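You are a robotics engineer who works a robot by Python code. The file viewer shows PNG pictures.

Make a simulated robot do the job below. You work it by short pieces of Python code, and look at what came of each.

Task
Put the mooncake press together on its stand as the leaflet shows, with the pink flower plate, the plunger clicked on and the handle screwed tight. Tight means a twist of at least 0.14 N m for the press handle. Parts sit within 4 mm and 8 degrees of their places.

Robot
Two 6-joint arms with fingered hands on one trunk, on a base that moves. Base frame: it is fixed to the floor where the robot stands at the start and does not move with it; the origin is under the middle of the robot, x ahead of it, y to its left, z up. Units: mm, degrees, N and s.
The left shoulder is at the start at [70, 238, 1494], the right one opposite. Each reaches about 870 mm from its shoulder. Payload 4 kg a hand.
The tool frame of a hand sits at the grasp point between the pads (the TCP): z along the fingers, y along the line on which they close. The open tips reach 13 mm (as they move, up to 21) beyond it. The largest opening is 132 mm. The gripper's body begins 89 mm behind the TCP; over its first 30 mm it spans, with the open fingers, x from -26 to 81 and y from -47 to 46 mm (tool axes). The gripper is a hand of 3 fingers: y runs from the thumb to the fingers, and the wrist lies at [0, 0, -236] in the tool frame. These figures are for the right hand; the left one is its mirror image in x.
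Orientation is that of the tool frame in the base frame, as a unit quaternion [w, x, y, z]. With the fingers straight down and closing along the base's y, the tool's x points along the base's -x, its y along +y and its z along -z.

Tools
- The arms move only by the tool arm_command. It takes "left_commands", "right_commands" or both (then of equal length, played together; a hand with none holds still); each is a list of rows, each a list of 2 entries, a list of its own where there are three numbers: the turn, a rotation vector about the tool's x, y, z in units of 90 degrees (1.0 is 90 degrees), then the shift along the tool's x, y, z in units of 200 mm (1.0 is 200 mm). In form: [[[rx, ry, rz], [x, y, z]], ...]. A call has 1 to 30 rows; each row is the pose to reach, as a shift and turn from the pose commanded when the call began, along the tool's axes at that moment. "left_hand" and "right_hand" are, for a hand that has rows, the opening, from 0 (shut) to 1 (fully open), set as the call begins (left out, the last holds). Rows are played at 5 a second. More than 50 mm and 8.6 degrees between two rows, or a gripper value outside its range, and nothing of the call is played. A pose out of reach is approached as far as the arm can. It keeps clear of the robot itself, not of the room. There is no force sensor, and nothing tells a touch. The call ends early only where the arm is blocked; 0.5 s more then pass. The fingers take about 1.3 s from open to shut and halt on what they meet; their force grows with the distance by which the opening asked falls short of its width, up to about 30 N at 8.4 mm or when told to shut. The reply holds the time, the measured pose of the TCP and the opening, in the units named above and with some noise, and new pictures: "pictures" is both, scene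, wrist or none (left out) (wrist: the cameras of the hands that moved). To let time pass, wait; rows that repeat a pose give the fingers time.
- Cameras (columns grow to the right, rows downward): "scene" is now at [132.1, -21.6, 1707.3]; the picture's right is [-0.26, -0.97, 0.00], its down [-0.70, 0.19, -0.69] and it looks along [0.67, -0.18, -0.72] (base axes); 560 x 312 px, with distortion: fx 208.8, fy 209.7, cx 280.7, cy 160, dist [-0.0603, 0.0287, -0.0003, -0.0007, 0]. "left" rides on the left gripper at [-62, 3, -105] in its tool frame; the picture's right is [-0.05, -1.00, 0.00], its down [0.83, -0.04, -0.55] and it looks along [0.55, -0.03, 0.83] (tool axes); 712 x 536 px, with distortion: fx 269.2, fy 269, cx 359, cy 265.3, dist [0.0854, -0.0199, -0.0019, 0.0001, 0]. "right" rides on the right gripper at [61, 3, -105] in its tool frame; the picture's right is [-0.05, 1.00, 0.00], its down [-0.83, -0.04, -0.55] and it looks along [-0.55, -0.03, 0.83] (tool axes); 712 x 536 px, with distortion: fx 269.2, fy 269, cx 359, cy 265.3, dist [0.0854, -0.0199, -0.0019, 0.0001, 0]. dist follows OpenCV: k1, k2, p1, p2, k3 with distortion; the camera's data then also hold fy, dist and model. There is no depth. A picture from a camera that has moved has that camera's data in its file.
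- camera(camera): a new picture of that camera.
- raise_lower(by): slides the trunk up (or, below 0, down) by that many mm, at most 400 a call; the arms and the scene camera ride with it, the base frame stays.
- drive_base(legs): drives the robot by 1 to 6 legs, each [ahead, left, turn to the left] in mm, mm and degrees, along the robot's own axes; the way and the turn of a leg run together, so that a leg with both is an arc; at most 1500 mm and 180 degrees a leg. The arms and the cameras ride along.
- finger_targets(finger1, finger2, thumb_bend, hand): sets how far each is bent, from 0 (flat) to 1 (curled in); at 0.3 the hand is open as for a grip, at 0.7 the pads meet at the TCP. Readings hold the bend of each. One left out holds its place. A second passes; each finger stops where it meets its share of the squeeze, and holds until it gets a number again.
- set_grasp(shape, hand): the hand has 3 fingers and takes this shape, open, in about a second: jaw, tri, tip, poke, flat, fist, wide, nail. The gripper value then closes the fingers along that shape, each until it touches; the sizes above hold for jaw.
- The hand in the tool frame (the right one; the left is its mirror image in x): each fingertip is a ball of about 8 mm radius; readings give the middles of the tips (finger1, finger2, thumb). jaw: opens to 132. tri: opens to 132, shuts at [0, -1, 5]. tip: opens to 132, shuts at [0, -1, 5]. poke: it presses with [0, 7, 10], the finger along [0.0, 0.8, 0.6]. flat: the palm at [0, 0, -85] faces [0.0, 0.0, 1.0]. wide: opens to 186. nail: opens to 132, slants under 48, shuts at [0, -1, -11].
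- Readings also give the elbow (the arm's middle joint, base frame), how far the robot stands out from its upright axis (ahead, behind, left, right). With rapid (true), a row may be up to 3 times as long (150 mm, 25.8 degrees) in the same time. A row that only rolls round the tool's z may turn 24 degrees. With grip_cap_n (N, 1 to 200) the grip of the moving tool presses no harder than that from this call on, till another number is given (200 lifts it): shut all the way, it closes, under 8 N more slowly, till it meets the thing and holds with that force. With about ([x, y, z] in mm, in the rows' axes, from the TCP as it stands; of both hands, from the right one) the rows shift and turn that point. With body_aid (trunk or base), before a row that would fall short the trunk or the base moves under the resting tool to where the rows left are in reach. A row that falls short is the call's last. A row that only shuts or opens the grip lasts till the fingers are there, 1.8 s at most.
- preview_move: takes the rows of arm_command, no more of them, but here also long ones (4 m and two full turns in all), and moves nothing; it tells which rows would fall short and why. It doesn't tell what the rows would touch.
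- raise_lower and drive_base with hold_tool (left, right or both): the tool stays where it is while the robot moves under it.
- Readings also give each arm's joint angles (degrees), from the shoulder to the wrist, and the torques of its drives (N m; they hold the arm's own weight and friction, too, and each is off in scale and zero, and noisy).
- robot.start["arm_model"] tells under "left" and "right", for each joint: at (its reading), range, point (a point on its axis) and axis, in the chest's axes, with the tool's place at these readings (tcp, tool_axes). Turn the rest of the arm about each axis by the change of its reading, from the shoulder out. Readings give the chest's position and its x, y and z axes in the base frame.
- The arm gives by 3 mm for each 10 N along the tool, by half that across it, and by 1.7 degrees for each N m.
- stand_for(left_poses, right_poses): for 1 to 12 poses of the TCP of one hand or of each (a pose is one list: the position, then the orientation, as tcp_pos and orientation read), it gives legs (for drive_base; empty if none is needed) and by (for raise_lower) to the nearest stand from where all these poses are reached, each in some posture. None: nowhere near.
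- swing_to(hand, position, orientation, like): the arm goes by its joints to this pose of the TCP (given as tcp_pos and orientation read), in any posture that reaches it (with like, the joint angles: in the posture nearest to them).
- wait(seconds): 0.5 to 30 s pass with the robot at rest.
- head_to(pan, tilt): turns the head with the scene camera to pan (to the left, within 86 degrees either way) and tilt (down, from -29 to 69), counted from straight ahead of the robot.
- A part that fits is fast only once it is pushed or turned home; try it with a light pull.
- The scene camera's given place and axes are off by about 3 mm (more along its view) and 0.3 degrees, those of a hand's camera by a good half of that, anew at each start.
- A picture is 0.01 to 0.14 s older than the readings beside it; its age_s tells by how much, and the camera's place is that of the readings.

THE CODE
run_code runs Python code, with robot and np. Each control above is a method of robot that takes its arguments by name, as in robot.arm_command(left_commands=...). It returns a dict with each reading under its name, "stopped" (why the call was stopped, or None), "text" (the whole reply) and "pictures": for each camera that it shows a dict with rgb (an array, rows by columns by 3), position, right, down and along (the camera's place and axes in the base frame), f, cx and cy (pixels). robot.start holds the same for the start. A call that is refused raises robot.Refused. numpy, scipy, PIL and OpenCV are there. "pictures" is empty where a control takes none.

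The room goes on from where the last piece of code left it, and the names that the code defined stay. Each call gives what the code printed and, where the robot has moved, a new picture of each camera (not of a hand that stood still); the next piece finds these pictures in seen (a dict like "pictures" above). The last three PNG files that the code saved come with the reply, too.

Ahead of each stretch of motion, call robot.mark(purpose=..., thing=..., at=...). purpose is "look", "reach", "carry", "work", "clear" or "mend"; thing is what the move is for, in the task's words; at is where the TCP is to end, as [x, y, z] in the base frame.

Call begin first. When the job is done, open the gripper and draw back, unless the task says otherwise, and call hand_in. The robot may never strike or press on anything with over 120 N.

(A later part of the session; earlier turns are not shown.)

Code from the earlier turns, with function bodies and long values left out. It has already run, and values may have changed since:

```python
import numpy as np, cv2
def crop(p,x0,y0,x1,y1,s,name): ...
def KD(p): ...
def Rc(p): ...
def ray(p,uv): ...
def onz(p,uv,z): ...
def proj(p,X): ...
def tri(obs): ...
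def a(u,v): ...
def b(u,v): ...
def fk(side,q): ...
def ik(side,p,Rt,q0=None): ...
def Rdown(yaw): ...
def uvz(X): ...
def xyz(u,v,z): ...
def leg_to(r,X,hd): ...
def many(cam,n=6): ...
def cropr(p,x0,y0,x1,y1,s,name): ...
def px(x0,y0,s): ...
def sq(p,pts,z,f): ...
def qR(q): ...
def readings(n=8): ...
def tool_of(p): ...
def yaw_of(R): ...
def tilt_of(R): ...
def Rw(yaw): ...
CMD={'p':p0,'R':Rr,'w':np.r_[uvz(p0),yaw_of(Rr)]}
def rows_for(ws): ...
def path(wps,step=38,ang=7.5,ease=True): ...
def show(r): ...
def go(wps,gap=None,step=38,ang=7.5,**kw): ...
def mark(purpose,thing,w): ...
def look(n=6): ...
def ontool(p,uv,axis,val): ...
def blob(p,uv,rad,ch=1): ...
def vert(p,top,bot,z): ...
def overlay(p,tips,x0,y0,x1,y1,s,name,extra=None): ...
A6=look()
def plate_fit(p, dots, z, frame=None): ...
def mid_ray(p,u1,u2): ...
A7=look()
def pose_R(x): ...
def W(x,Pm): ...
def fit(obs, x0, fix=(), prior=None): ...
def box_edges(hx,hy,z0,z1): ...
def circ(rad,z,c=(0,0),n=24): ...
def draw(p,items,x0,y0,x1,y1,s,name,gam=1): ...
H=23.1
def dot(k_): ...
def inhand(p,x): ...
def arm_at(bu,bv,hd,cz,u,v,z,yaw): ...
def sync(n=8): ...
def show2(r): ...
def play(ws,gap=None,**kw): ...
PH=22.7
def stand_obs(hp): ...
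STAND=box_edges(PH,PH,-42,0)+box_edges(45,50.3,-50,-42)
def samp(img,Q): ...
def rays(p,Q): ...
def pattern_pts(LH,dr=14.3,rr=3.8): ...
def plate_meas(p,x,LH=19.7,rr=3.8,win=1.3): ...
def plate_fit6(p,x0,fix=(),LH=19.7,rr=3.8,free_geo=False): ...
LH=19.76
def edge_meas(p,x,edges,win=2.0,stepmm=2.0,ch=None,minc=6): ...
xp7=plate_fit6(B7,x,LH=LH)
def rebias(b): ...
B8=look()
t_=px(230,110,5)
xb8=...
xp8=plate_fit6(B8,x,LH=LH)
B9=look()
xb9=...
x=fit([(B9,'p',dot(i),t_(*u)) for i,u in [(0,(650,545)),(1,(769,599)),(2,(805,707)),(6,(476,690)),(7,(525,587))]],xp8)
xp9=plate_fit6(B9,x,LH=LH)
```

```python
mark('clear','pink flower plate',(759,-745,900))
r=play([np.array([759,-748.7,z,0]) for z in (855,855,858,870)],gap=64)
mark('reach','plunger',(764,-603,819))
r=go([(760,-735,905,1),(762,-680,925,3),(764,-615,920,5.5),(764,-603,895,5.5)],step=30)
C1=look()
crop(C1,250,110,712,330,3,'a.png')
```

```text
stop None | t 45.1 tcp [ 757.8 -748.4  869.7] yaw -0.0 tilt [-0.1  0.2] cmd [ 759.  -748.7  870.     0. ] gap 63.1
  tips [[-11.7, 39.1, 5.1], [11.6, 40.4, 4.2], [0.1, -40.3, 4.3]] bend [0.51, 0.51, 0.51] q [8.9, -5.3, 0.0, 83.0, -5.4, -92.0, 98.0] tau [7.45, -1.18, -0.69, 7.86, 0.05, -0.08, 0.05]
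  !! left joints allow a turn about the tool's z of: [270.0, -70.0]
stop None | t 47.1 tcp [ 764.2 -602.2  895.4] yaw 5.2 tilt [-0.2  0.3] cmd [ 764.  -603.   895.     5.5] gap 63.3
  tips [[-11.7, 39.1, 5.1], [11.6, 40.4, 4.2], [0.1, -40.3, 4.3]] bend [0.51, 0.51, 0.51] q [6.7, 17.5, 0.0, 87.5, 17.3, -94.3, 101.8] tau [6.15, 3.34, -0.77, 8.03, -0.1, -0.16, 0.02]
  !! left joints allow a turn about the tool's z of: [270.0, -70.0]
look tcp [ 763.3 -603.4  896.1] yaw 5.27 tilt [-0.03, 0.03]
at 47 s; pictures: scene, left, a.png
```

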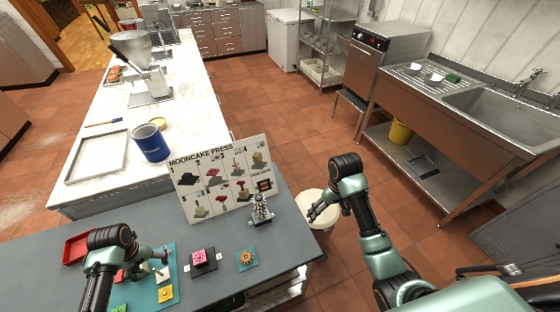

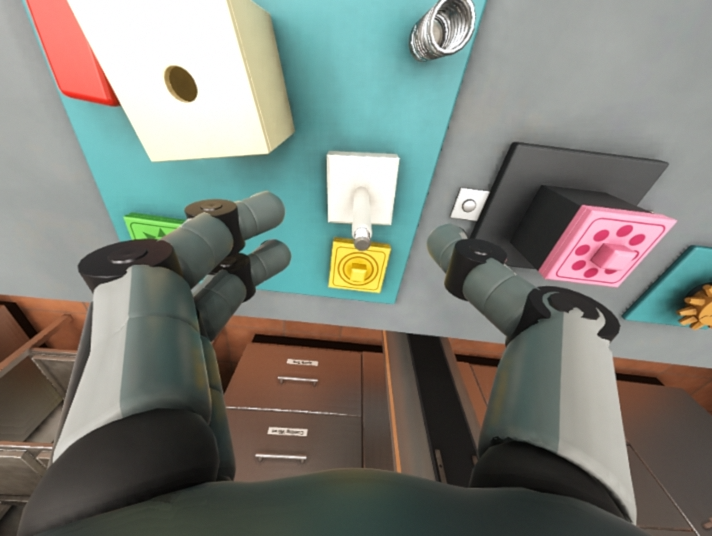

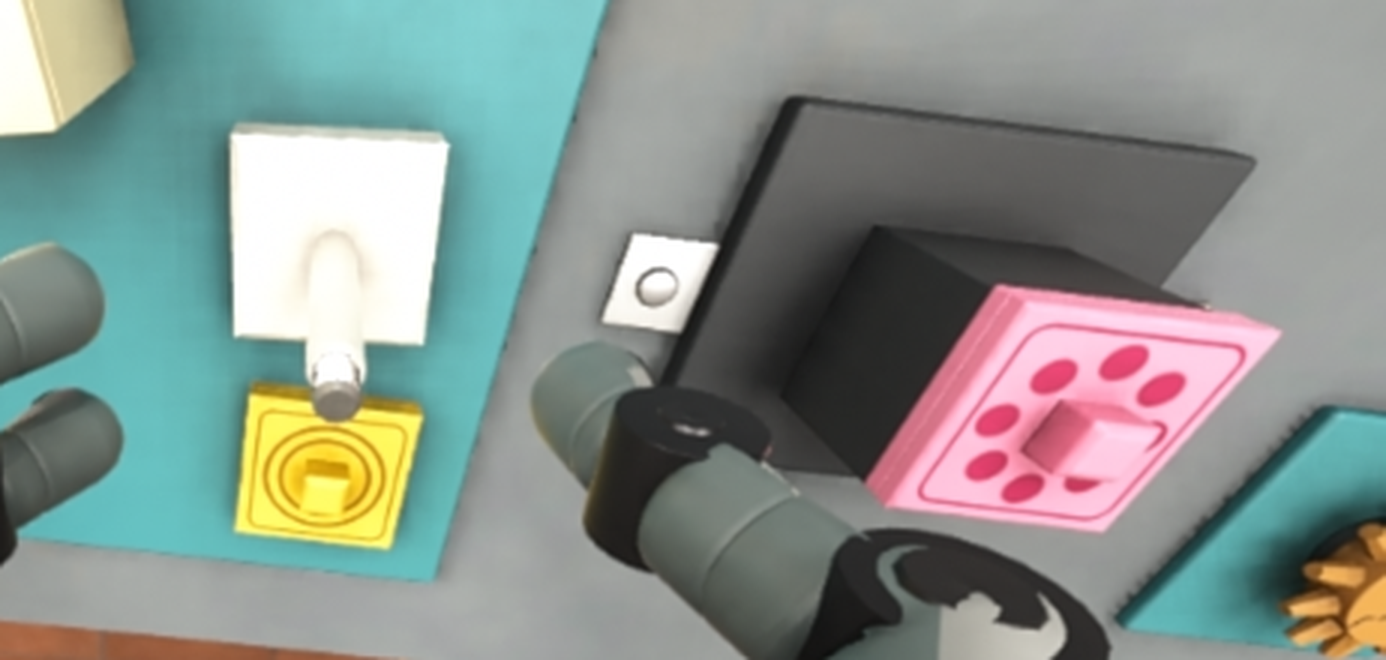

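```python
t_=px(250,110,3)
xbc=fit([(C1,'p',(PH,PH,-42),t_(877,226)),(C1,'p',(PH,-PH,-42),t_(1066,247)),(C1,'p',(-PH,PH,-42),t_(782,393)),(C1,'p',(45,50.3,-42),t_(803,101)),(C1,'p',(45,-50.3,-42),t_(1256,159)),(C1,'l',((PH,PH,0),(PH,PH,-42)),t_(985,282)),(C1,'l',((-PH,PH,0),(-PH,PH,-42)),t_(860,478))],[760,-749,848,0,0,0],fix=(4,5))
x=fit([(C1,'p',dot(i),t_(*u)) for i,u in [(0,(1123,362)),(1,(1161,388)),(5,(986,465)),(6,(996,419)),(7,(1053,376)),(4,(1022,487))]],xp9)
xpc=plate_fit6(C1,x,LH=LH);print(xpc-xbc)
pl=[(229,134),(450,143),(424,346),(234,336)]
for z in (816,818,820): sq(C1,pl,z,t_)
print('rod top',tri([(C1,t_(337,402)),(A6,(660,296))]), uvz(tri([(C1,t_(337,402)),(A6,(660,296))])[0]),[uvz(onz(C1,t_(337,402),z)) for z in (888,890,892)])
crop(C1,305,135,425,265,10,'a.png')
crop(A7,470,170,712,430,5,'b.png')
crop(C1,395,0,495,80,12,'c.png')
```

```text
fit [758.98, -751.48, 849.75, 0.01, 0.0, 0.0] rms 0.43 max 1.2
fit [760.24, -749.11, 860.37, 0.19, -0.56, -0.04] rms 0.05 max 0.13
plate [759.99, -749.38, 860.29, -0.01, -0.26, 0.08] n 40 85 rms 0.06 extra [-0.12] in hand [16.69, -145.12, 35.71]
[ 1.   2.1 10.5 -0.  -0.3  0.1]
centre [ 762.4 -604.7] sides [47.6 47.6 47.6 46.7] ang [6.  5.5 5.  5.5] 5.5
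centre [ 763.1 -604.6] sides [47.1 47.1 47.1 46.2] ang [6.  5.5 5.  5.5] 5.5
centre [ 763.7 -604.5] sides [46.6 46.6 46.6 45.7] ang [6.  5.5 5.  5.5] 5.5
rod top (array([ 946.1, -231.8,  890. ]), [0.9, 0.9]) [ 763.8 -604.6  890. ] [array([ 761.7, -605. ,  888. ]), array([ 762.8, -604.9,  890. ]), array([ 763.9, -604.7,  892. ])]
at 47 s; pictures: a.png, b.png, c.png
```

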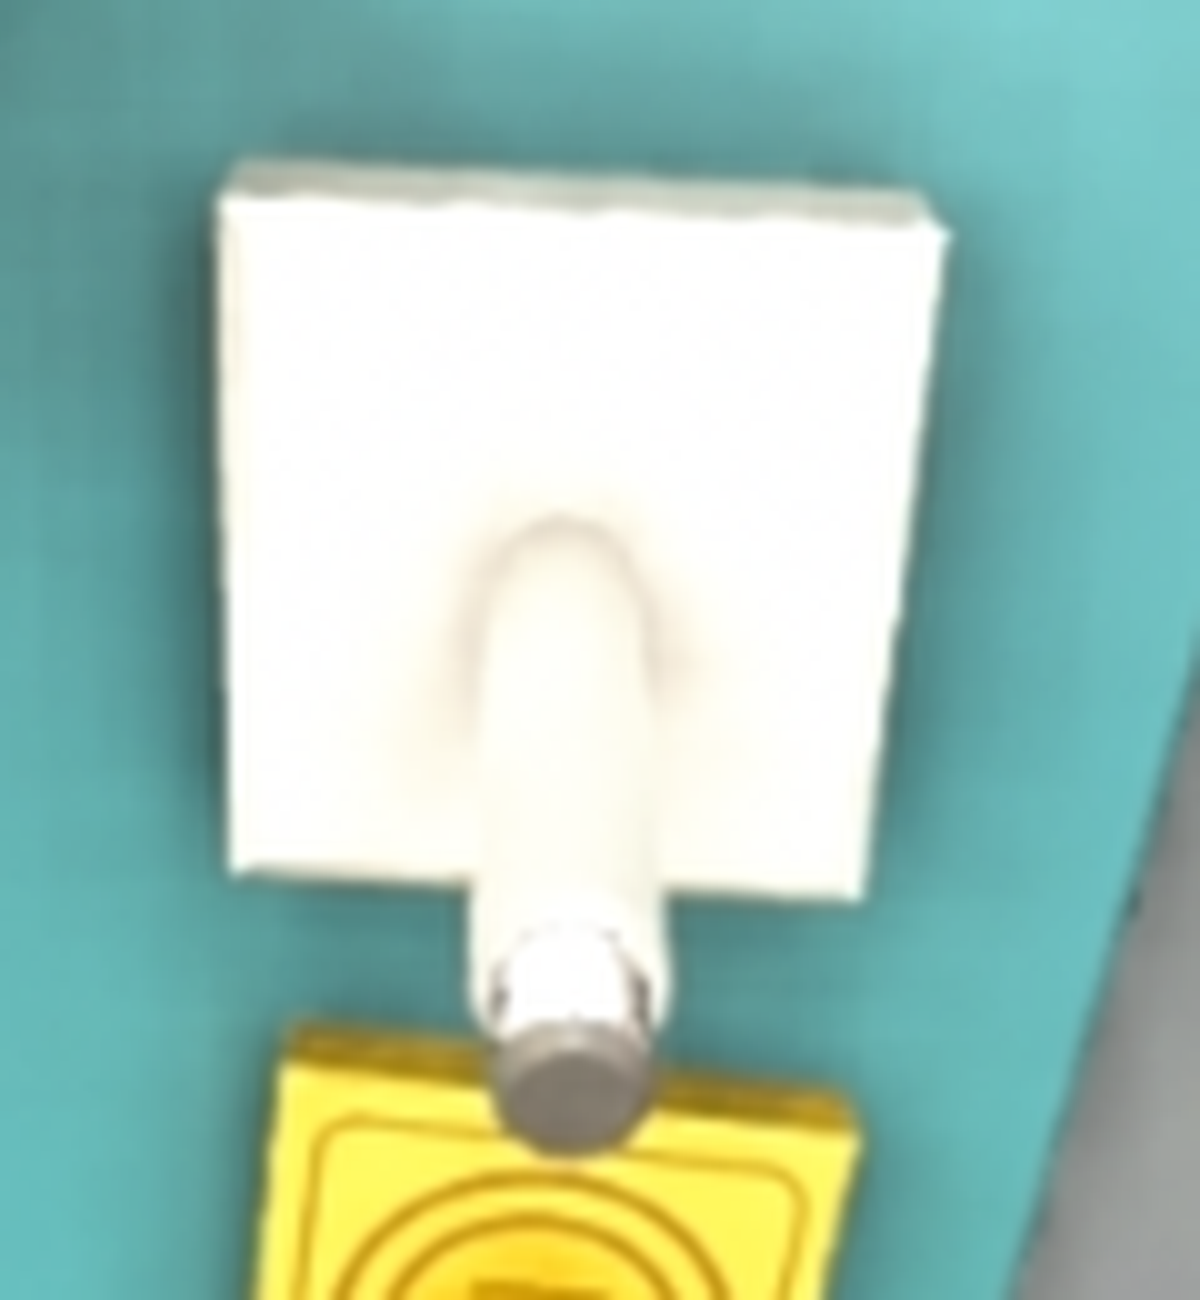

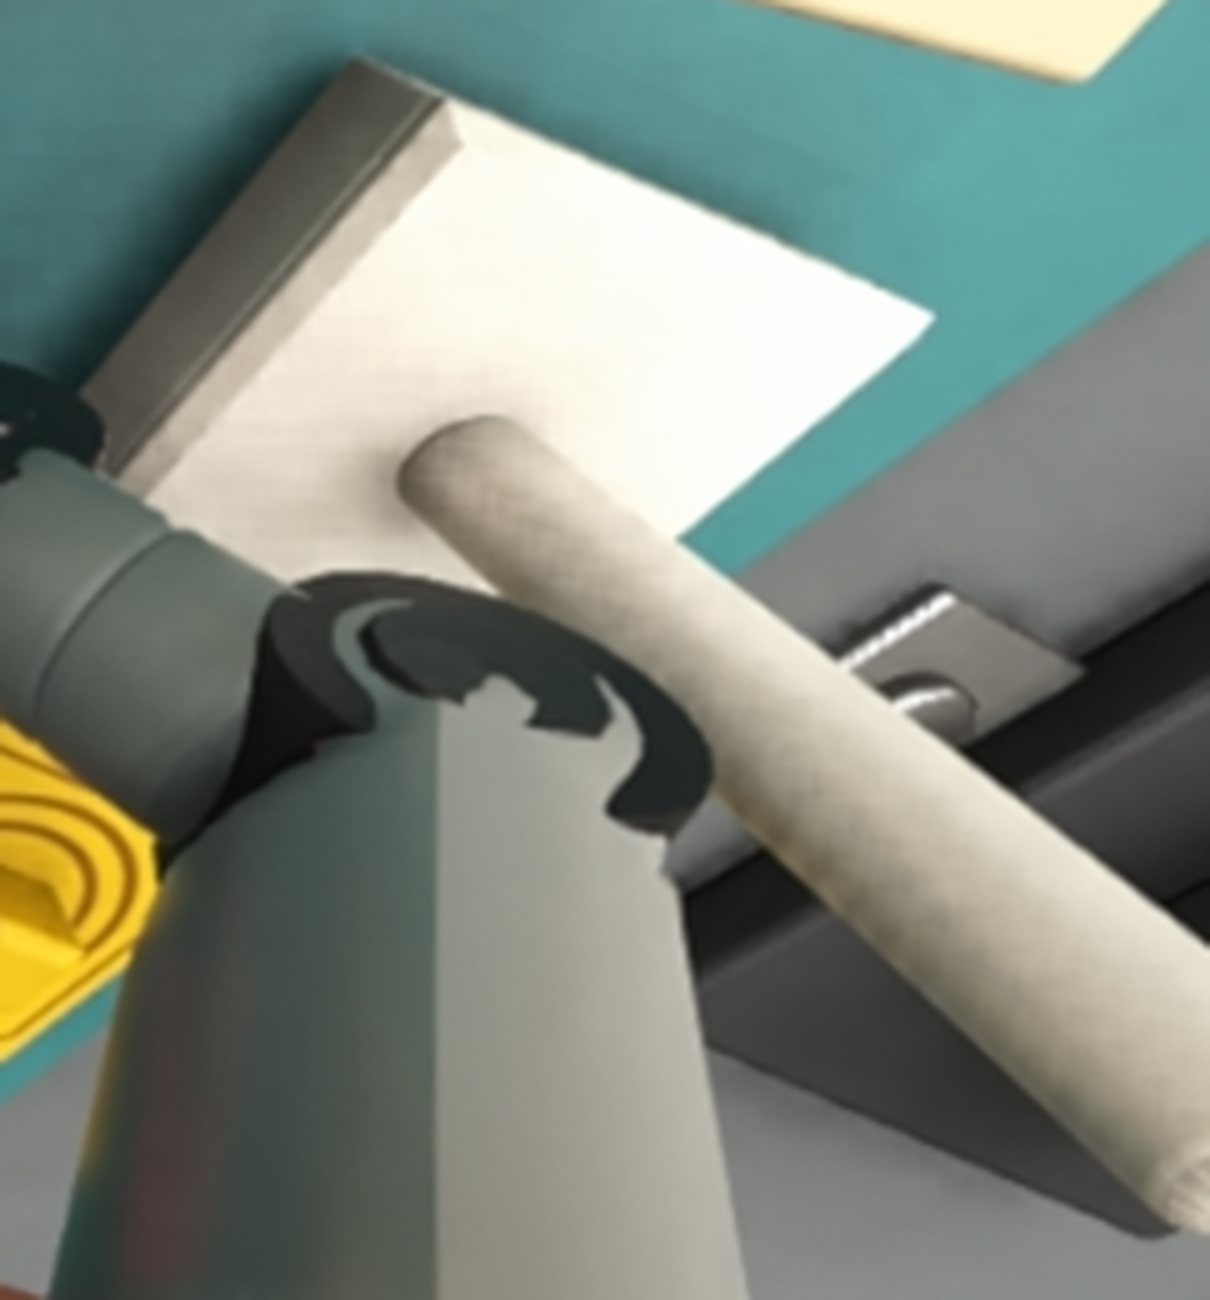

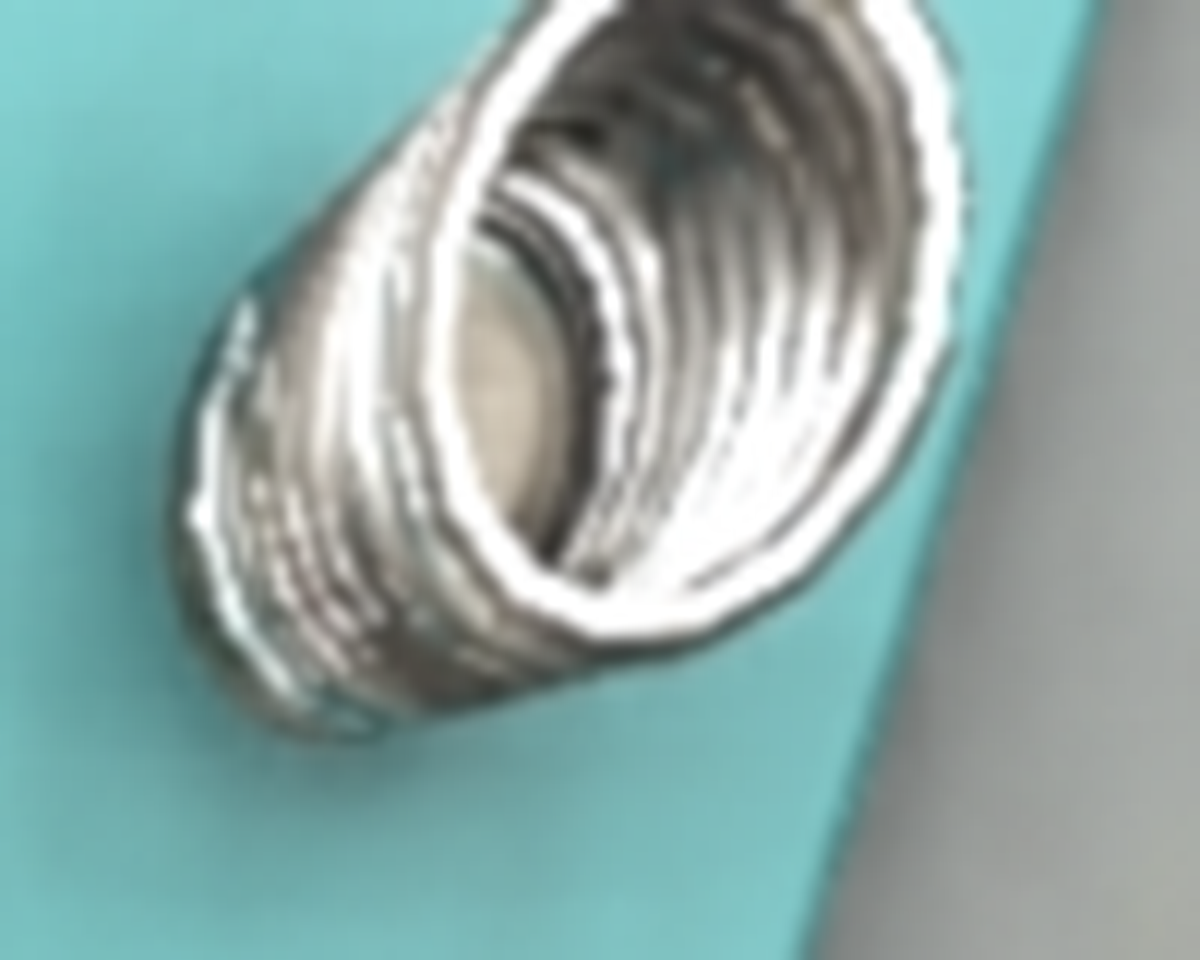

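```python
mark('reach','plunger',(762.8,-604,819.5))
r=go([(762.8,-604,860,5.7),(762.8,-604,819.3,5.7)],gap=57,step=20)
C2=look()
crop(C2,230,140,510,440,4,'a.png')
```

```text
stop None | t 48.4 tcp [ 761.9 -604.   821.5] yaw 5.7 tilt [-0.1  0.1] cmd [ 762.8 -604.   819.3    5.7] gap 56.9
  tips [[-11.6, 35.7, 5.2], [11.5, 35.4, 5.4], [0.4, -37.3, 3.9]] bend [0.53, 0.53, 0.52] q [8.5, 14.0, 0.0, 72.1, 13.8, -81.2, 98.7] tau [5.38, 2.48, -0.62, 7.02, 0.02, -0.05, 0.0]
  !! left joints allow a turn about the tool's z of: [270.0, -70.0]
look tcp [ 763.2 -604.3  822.5] yaw 5.73 tilt [-0.03, 0.11]
at 48 s; pictures: scene, left, a.png
```

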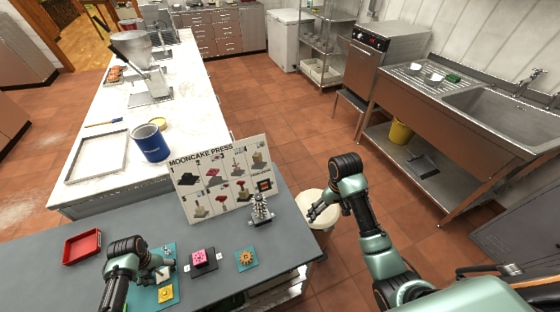

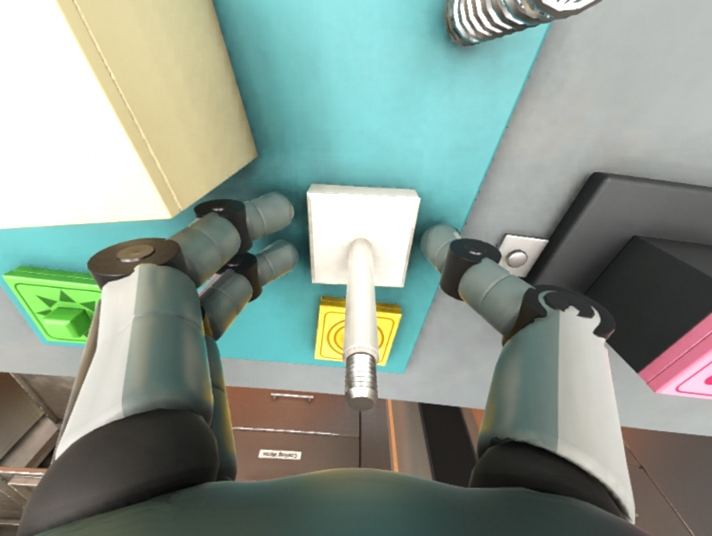

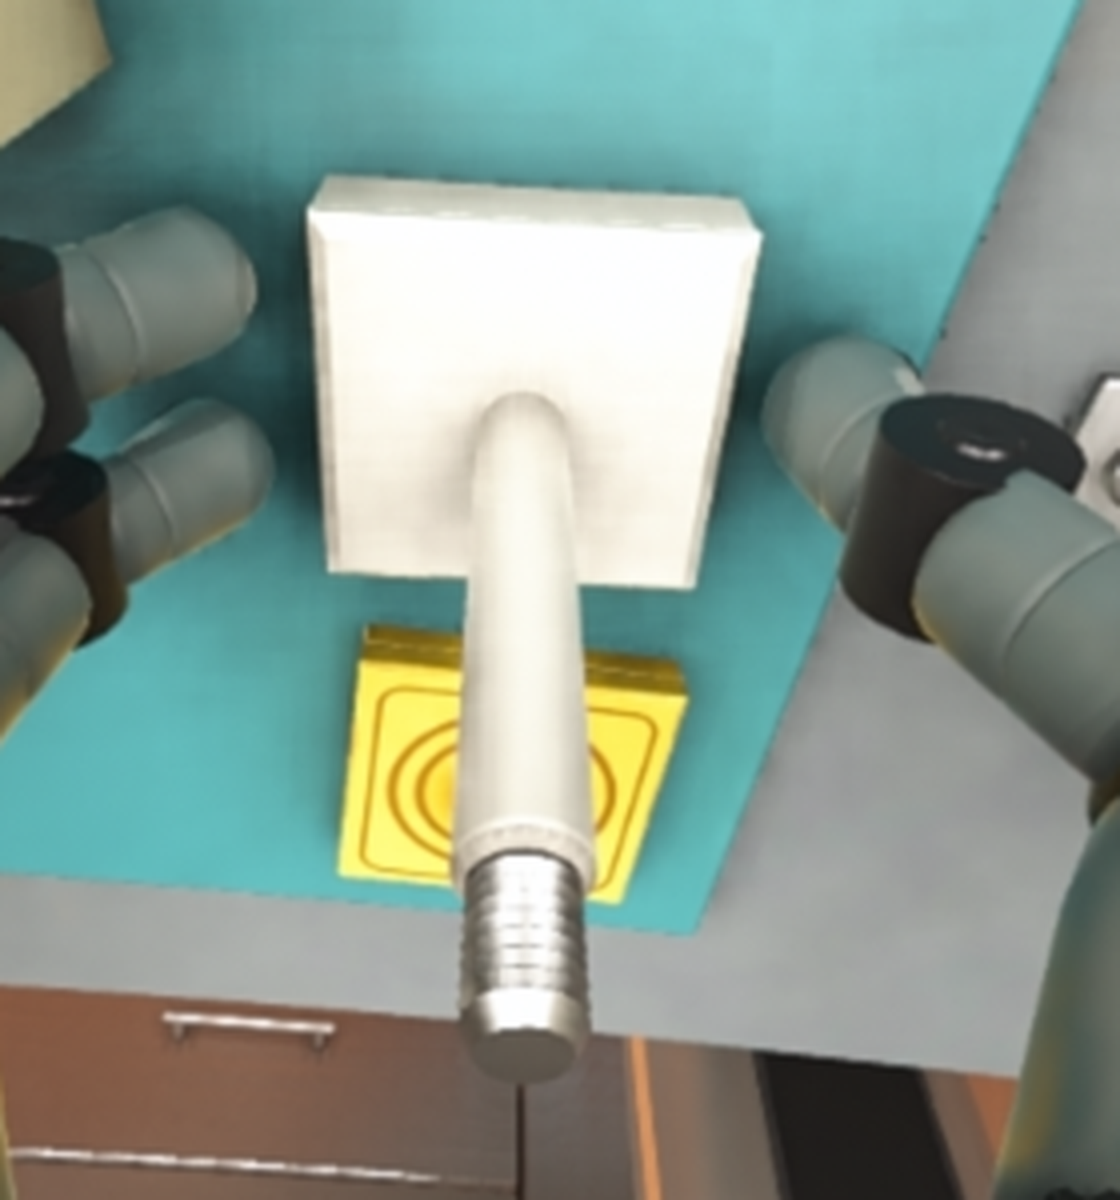

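```python
t_=px(230,140,4)
print('vertical side',vert(C2,t_(306,207),t_(325,176),817.5),vert(C2,t_(764,235),t_(741,200),817.5))
b7=px(470,170,5)
print('A7 side',vert(A7,b7(443,98),b7(360,57),817.5))
PG=23.0
xg2=fit([(C2,'p',(PG,PG,11),t_(306,207)),(C2,'p',(PG,-PG,11),t_(764,235)),(C2,'p',(-PG,-PG,11),t_(696,590)),(C2,'p',(-PG,PG,11),t_(328,574)),(C2,'p',(PG,PG,0),t_(325,176)),(C2,'p',(PG,-PG,0),t_(741,200))],[763,-604,806,5,0,0],fix=(4,5))
print(inhand(C2,xg2)[0])
def onaxis(p,uv,x):
    o,d=ray(p,uv);A=W(x,(0,0,0))[0];e=W(x,(0,0,1))[0]-A
    s=np.linalg.lstsq(np.c_[e,-d],o-A,rcond=None)[0];return s[0],np.linalg.norm(A+e*s[0]-o-d*s[1]),s[1]
print('rod top',onaxis(C2,t_(524,1056),xg2),'chamfer',onaxis(C2,t_(525,1025),xg2),'shoulder',onaxis(C2,t_(524,875),xg2),'root',onaxis(C2,t_(521,436),xg2))
def width(p,u1,u2,x):
    o,d1_=ray(p,u1);o,d2_=ray(p,u2);return np.linalg.norm(d1_-d2_)*onaxis(p,np.mean([u1,u2],0),x)[2]
print('thread dia',width(C2,t_(460,1020),t_(590,1026),xg2),'rod dia',width(C2,t_(453,870),t_(596,877),xg2),'top dia',width(C2,t_(472,1055),t_(576,1058),xg2))
```

```text
vertical side 11.035850277357326 12.053483683110244
A7 side 10.468127161376856
fit [764.76, -604.67, 810.61, 5.48, 0.0, 0.0] rms 0.27 max 0.55
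[-1.5 -0.6 11.8]
rod top (np.float64(83.81814848649319), np.float64(0.0371704891353638), np.float64(69.27938953965564)) chamfer (np.float64(82.03822639117836), np.float64(0.09781862409208987), np.float64(70.17179571006554)) shoulder (np.float64(71.90552869043327), np.float64(0.05534208025478231), np.float64(75.85044790791453)) root (np.float64(14.201439200407735), np.float64(0.2047690686206468), np.float64(119.95786750578148))
thread dia 7.523289838801068 rod dia 9.447312587412227 top dia 5.8557285631369265
at 48 s; pictures: none, as the robot has not moved
```

```python
r=play([CMD['w']]*5,gap=0,grip_cap_n=12)
C3=look(3)
mark('carry','plunger',(760,-748,874))
r=play([np.array([762.8,-604,z,5.7]) for z in (822,827,835,845)])
C4=look()
crop(C3,230,140,510,440,3,'a.png');crop(C4,230,140,510,440,4,'b.png')
```

```text
stop None | t 49.8 tcp [ 761.7 -603.7  821.3] yaw 5.7 tilt [-0.1  0.2] cmd [ 762.8 -604.   819.3    5.7] gap 42.0
  tips [[-12.4, 29.8, 5.2], [12.4, 29.1, 5.9], [0.1, -29.1, 3.8]] bend [0.57, 0.57, 0.58] q [8.5, 14.0, 0.0, 72.2, 13.7, -81.2, 98.8] tau [5.76, 2.67, -0.72, 7.2, 0.31, -0.11, 0.02]
  !! left joints allow a turn about the tool's z of: [270.0, -70.0]
look tcp [ 763.  -604.1  822.2] yaw 5.75 tilt [0.0, 0.18]
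stop None | t 51.1 tcp [ 762.4 -603.2  843.3] yaw 5.7 tilt [-0.1  0.1] cmd [ 762.8 -604.   845.     5.7] gap 42.1
  tips [[-12.5, 28.9, 4.9], [12.1, 28.6, 4.4], [0.1, -29.1, 3.8]] bend [0.57, 0.57, 0.57] q [7.4, 14.9, 0.0, 77.8, 14.7, -85.6, 99.9] tau [7.17, 3.39, -0.61, 7.68, 0.19, -0.18, 0.0]
  !! left joints allow a turn about the tool's z of: [270.0, -70.0]
look tcp [ 761.8 -604.   843.7] yaw 5.77 tilt [-0.12, 0.09]
at 51 s; pictures: scene, left, a.png, b.png
```

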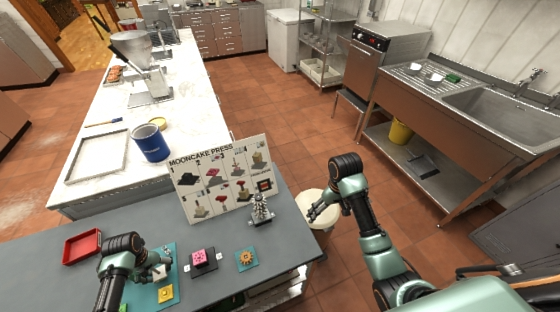

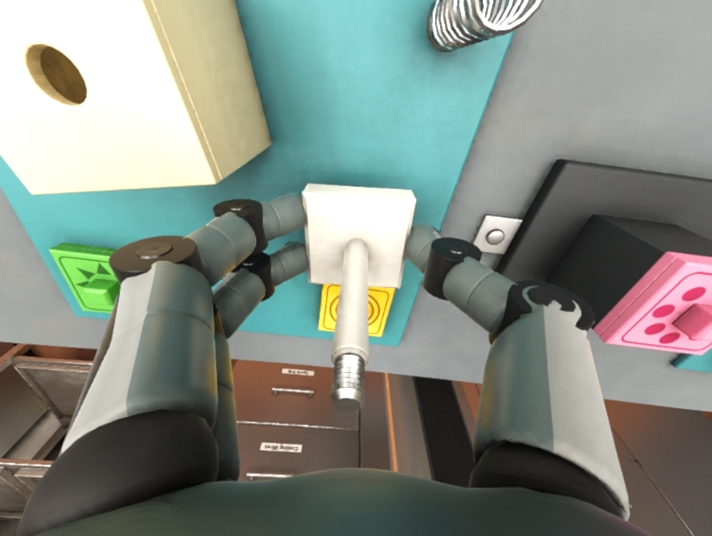

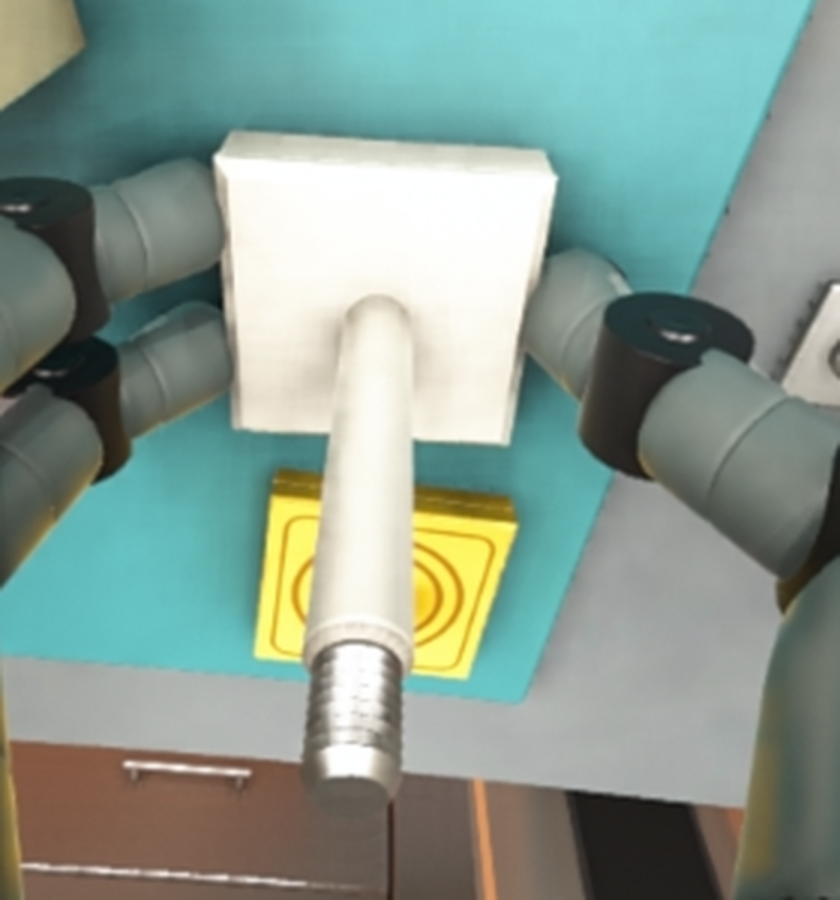

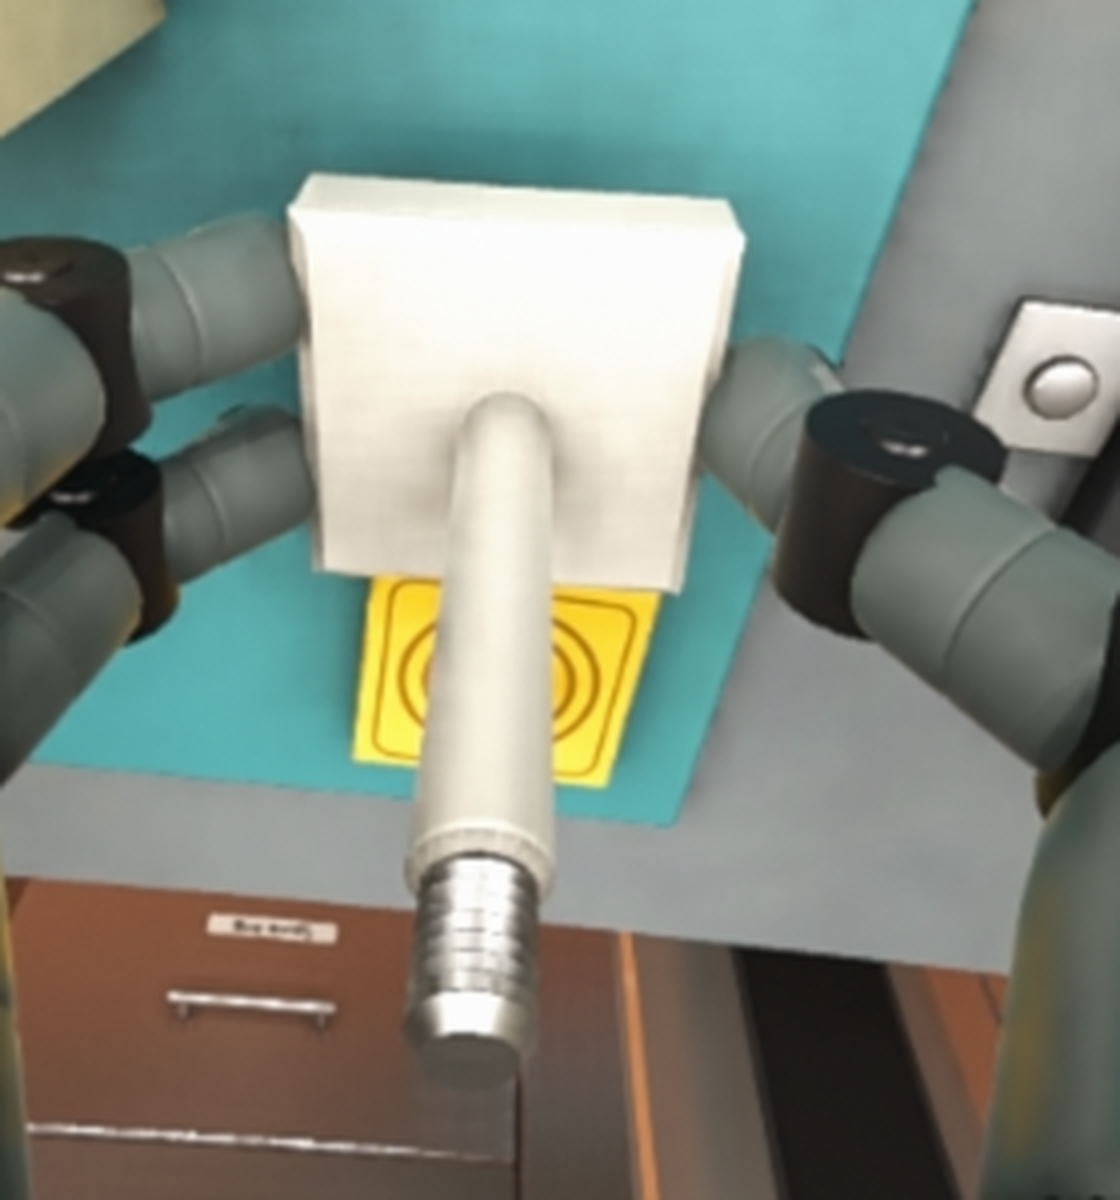

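```python
r=go([(762,-615,882,5),(760,-680,908,2.5),(759,-748.3,902,0.2)],step=30)
C5=look()
crop(C5,230,100,510,440,4,'a.png')
```

```text
stop None | t 53.6 tcp [ 760.2 -747.3  900.8] yaw 0.4 tilt [0.1 0.3] cmd [ 759.  -748.3  902.     0.2] gap 42.0
  tips [[-12.5, 28.9, 4.9], [12.1, 28.6, 4.4], [0.1, -29.1, 3.8]] bend [0.57, 0.57, 0.57] q [8.9, -5.6, 0.0, 88.5, -5.8, -97.2, 97.9] tau [7.57, -0.73, -0.86, 8.41, 0.16, -0.15, -0.01]
  !! left joints allow a turn about the tool's z of: [270.0, -70.0]
look tcp [ 759.6 -747.3  900.5] yaw 0.59 tilt [0.11, 0.14]
at 54 s; pictures: scene, left, a.png
```

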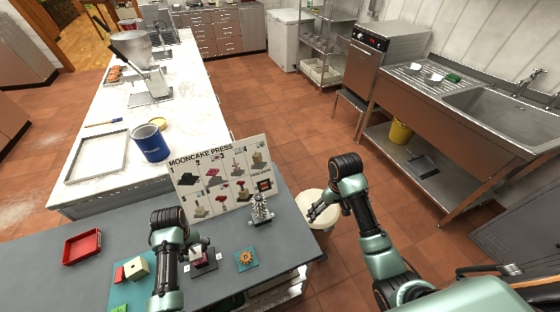

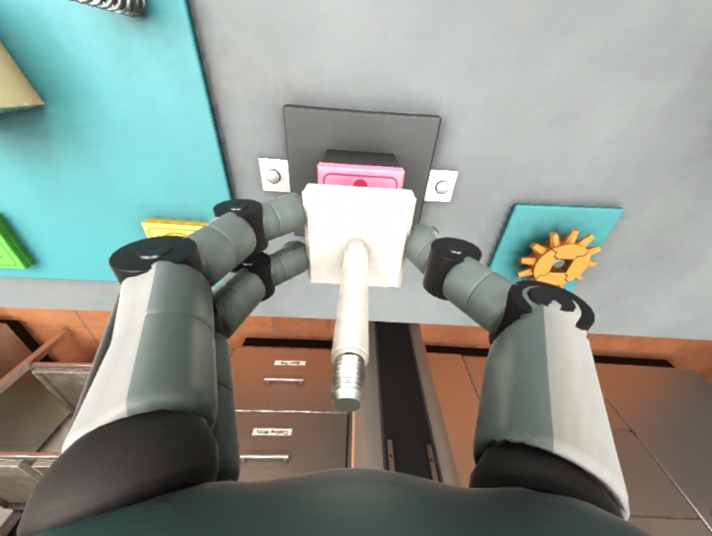

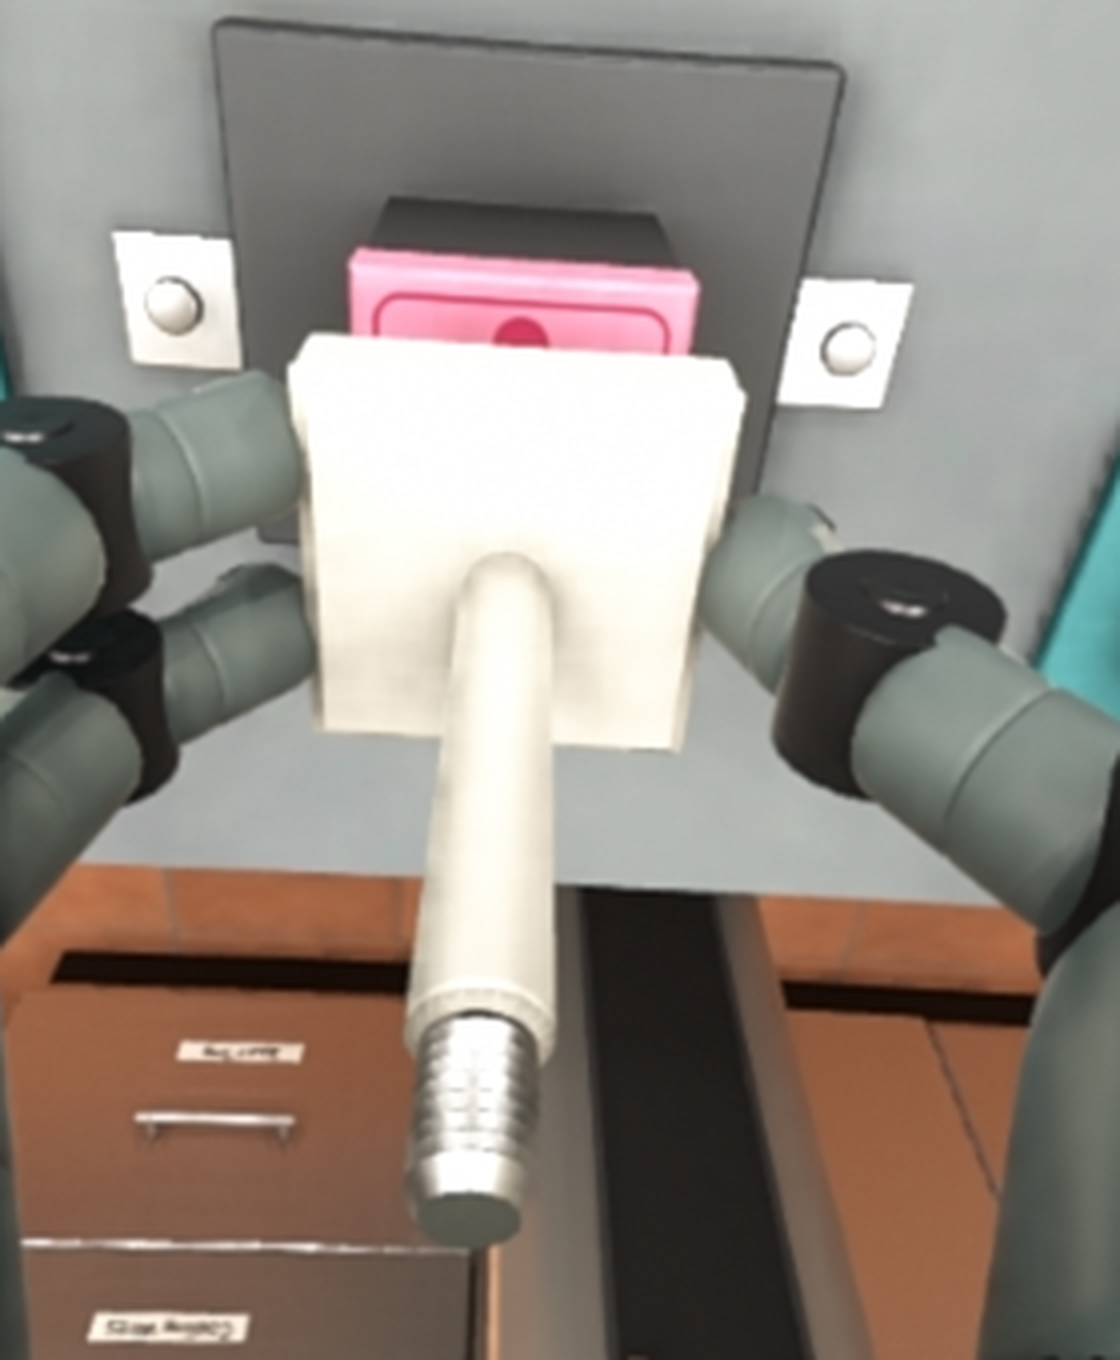

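```python
PG=23.3;HG=11.2
t2=px(230,140,4)
xg2=fit([(C2,'p',(PG,PG,HG),t2(306,207)),(C2,'p',(PG,-PG,HG),t2(764,235)),(C2,'p',(-PG,-PG,HG),t2(696,590)),(C2,'p',(-PG,PG,HG),t2(328,574)),(C2,'p',(PG,PG,0),t2(325,176)),(C2,'p',(PG,-PG,0),t2(741,200))],[763,-604,806,5,0,0],fix=(4,5))
RT=onaxis(C2,t2(524,1056),xg2)[0];print('rod top',RT,inhand(C2,xg2)[0])
t_=px(230,100,4)
xg5=fit([(C5,'p',(PG,PG,HG),t_(288,368)),(C5,'p',(PG,-PG,HG),t_(746,396)),(C5,'p',(-PG,-PG,HG),t_(680,752)),(C5,'p',(-PG,PG,HG),t_(314,730)),(C5,'p',(PG,PG,0),t_(310,334)),(C5,'p',(PG,-PG,0),t_(726,359)),(C5,'p',(0,0,RT),t_(468,1219))],[760,-748,886,0,0,0])
print(inhand(C5,xg5)[0])
xb=fit([(C5,'p',(PH,PH,-42),t_(390,197)),(C5,'p',(PH,-PH,-42),t_(657,213)),(C5,'p',(45,50.3,-42),t_(212,23)),(C5,'p',(45,-50.3,-42),t_(848,66)),(C5,'p',(-45,50.3,-42),t_(259,541))],[760,-749,848,0,0,0],fix=(4,5))
xp=fit([(C5,'p',(H,H,0),t_(349,264)),(C5,'p',(H,-H,0),t_(700,285)),(C5,'p',(H,H,-9.3),t_(360,248)),(C5,'p',(H,-H,-9.3),t_(690,268))],xb+[1,0,10.4,0,0,0],fix=(2,4,5))
xp=plate_fit6(C5,xp,LH=LH,fix=(2,4,5));print('plate-post',xp-xb,'plunger-plate',xg5-xp)
```

```text
fit [763.98, -604.79, 809.02, 5.48, 0.0, 0.0] rms 0.27 max 0.56
rod top 84.96270136236727 [-0.7 -0.6 13.4]
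fit [760.35, -746.18, 887.05, 0.38, -0.48, -0.93] rms 0.22 max 0.74
[-0.7  1.1 13.5]
fit [760.2, -746.64, 849.09, 0.11, 0.0, 0.0] rms 0.2 max 0.49
fit [761.23, -746.84, 859.49, 0.28, 0.0, 0.0] rms 0.21 max 0.52
plate [761.11, -746.58, 859.49, 0.04, 0.0, 0.0] n 23 9 rms 0.031 extra [-0.05] in hand [-1.4, 0.64, 41.03]
plate-post [ 0.9  0.1 10.4 -0.1  0.   0. ] plunger-plate [-0.8  0.4 27.6  0.3 -0.5 -0.9]
at 54 s; pictures: none, as the robot has not moved
```

```python
r=go([(759.4,-748.8,890,-0.1),(759.4,-748.8,882,-0.1)],step=7)
C6=look()
crop(C6,270,130,450,310,7,'a.png')
```

```text
stop None | t 54.7 tcp [ 758.5 -748.8  880.6] yaw -0.1 tilt [-0.1  0.1] cmd [ 759.4 -748.8  882.    -0.1] gap 42.0
  tips [[-12.5, 28.9, 4.9], [12.1, 28.6, 4.4], [0.1, -29.1, 3.8]] bend [0.57, 0.57, 0.57] q [8.8, -5.5, 0.0, 85.1, -5.6, -93.9, 97.7] tau [7.01, -0.78, -0.71, 8.95, 0.1, -0.08, -0.01]
  !! left joints allow a turn about the tool's z of: [270.0, -70.0]
look tcp [ 758.3 -748.4  881.5] yaw -0.02 tilt [-0.03, 0.02]
at 55 s; pictures: scene, left, a.png
```

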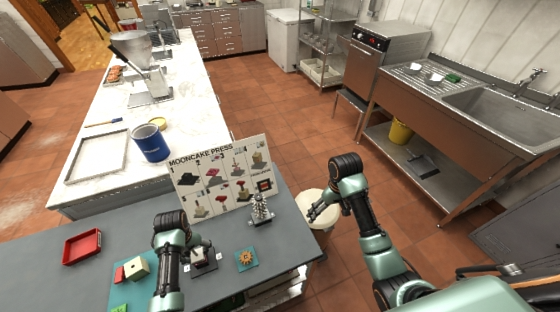

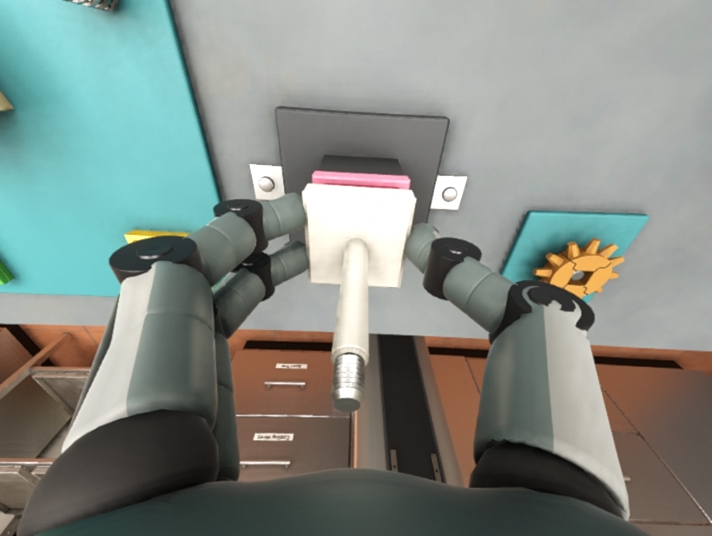

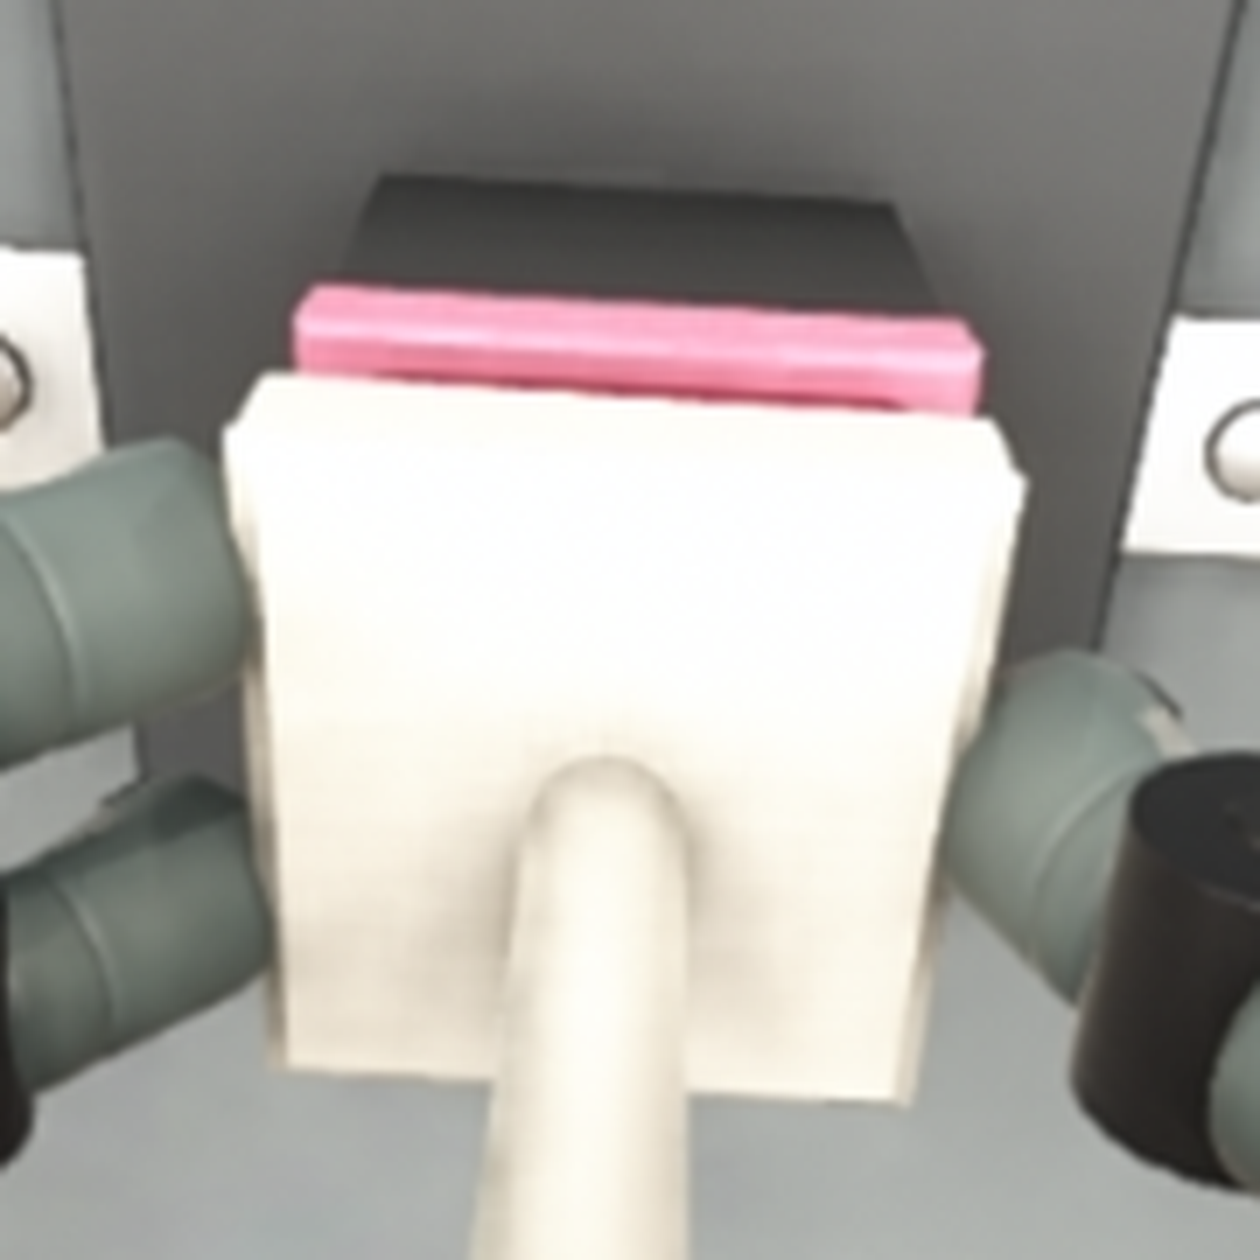

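```python
def stand_edges(vis):
    E={'bb':((45,48,-50),(45,-48,-50)),'bl':((43,50.3,-42.5),(14,50.3,-42.5)),'br':((43,-50.3,-42.5),(14,-50.3,-42.5)),'pb':((PH,PH-1,-42),(PH,-PH+1,-42)),'pl':((PH,PH,-40),(PH,PH,-8)),'pr':((PH,-PH,-40),(PH,-PH,-8))}
    return [(E[k_],0) for k_ in vis]
def corner_tabs(p,x):
    G=p['rgb'].astype(np.float32).mean(2);out=[]
    for M in [(11.5,71,-48),(-11.5,71,-48),(11.5,-71,-48),(-11.5,-71,-48)]:
        q=proj(p,W(x,M))[0];out.append(q)
    return out
t_=px(270,130,7)
xb6=xb.copy()
o6=[(C6,'p',(PH,PH,-42),t_(381,175)),(C6,'p',(PH,-PH,-42),t_(894,204)),(C6,'p',(45,50.3,-42),(274.3,108.3)),(C6,'p',(45,-50.3,-42),(450,119.3))]
xb6=fit(o6,xb,fix=(4,5))
xb6=fit(edge_meas(C6,xb6,stand_edges(['bl','br','pb','pl','pr']),minc=3),xb6,fix=(4,5))
xp6=fit([(C6,'p',(H,H,0),t_(293,318)),(C6,'p',(H,-H,0),t_(986,356)),(C6,'p',(H,H,-9.3),t_(316,284)),(C6,'p',(H,-H,-9.3),t_(966,321))],xb6+[1,0,10.4,0,0,0],fix=(2,4,5))
xg6=fit([(C6,'p',(PG,PG,HG),t_(223,430)),(C6,'p',(PG,-PG,HG),t_(1027,481)),(C6,'p',(-PG,-PG,HG),t_(910,1106)),(C6,'p',(-PG,PG,HG),t_(270,1068)),(C6,'p',(PG,PG,0),t_(262,373)),(C6,'p',(PG,-PG,0),t_(993,420)),(C6,'p',(0,0,RT),(346.6,404.5))],[760,-748,868,0,0,0])
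print('plate-post',xp6-xb6,'plunger-plate',xg6-xp6)
```

```text
fit [758.89, -748.13, 849.64, -0.15, 0.0, 0.0] rms 0.16 max 0.31
fit [759.2, -748.06, 849.71, 0.01, 0.0, 0.0] rms 0.35 max 1.99
fit [760.52, -748.11, 860.11, -0.19, 0.0, 0.0] rms 0.28 max 0.62
fit [759.16, -747.3, 868.22, -0.31, -0.21, -1.05] rms 0.21 max 0.46
plate-post [ 1.3 -0.1 10.4 -0.2  0.   0. ] plunger-plate [-1.4  0.8  8.1 -0.1 -0.2 -1.1]
at 55 s; pictures: none, as the robot has not moved
```

```python
mark('work','plunger',(760,-749.4,869))
r=play([np.array([760,-749.4,z,0]) for z in (879,876,873,871)])
C7=look()
crop(C7,270,130,450,310,7,'a.png')
```

```text
stop None | t 55.9 tcp [ 759.2 -748.1  873.6] yaw -0.1 tilt [0.  0.2] cmd [ 760.  -749.4  871.     0. ] gap 42.0
  tips [[-12.5, 28.9, 4.9], [12.1, 28.6, 4.4], [0.1, -29.1, 3.8]] bend [0.57, 0.57, 0.57] q [9.1, -5.3, 0.0, 83.1, -5.6, -92.1, 97.9] tau [6.05, -1.04, -0.9, 7.37, 0.02, 0.02, -0.02]
  !! left joints allow a turn about the tool's z of: [270.0, -70.0]
look tcp [ 760.1 -749.3  872.7] yaw 0.09 tilt [0.02, 0.14]
at 56 s; pictures: scene, left, a.png
```

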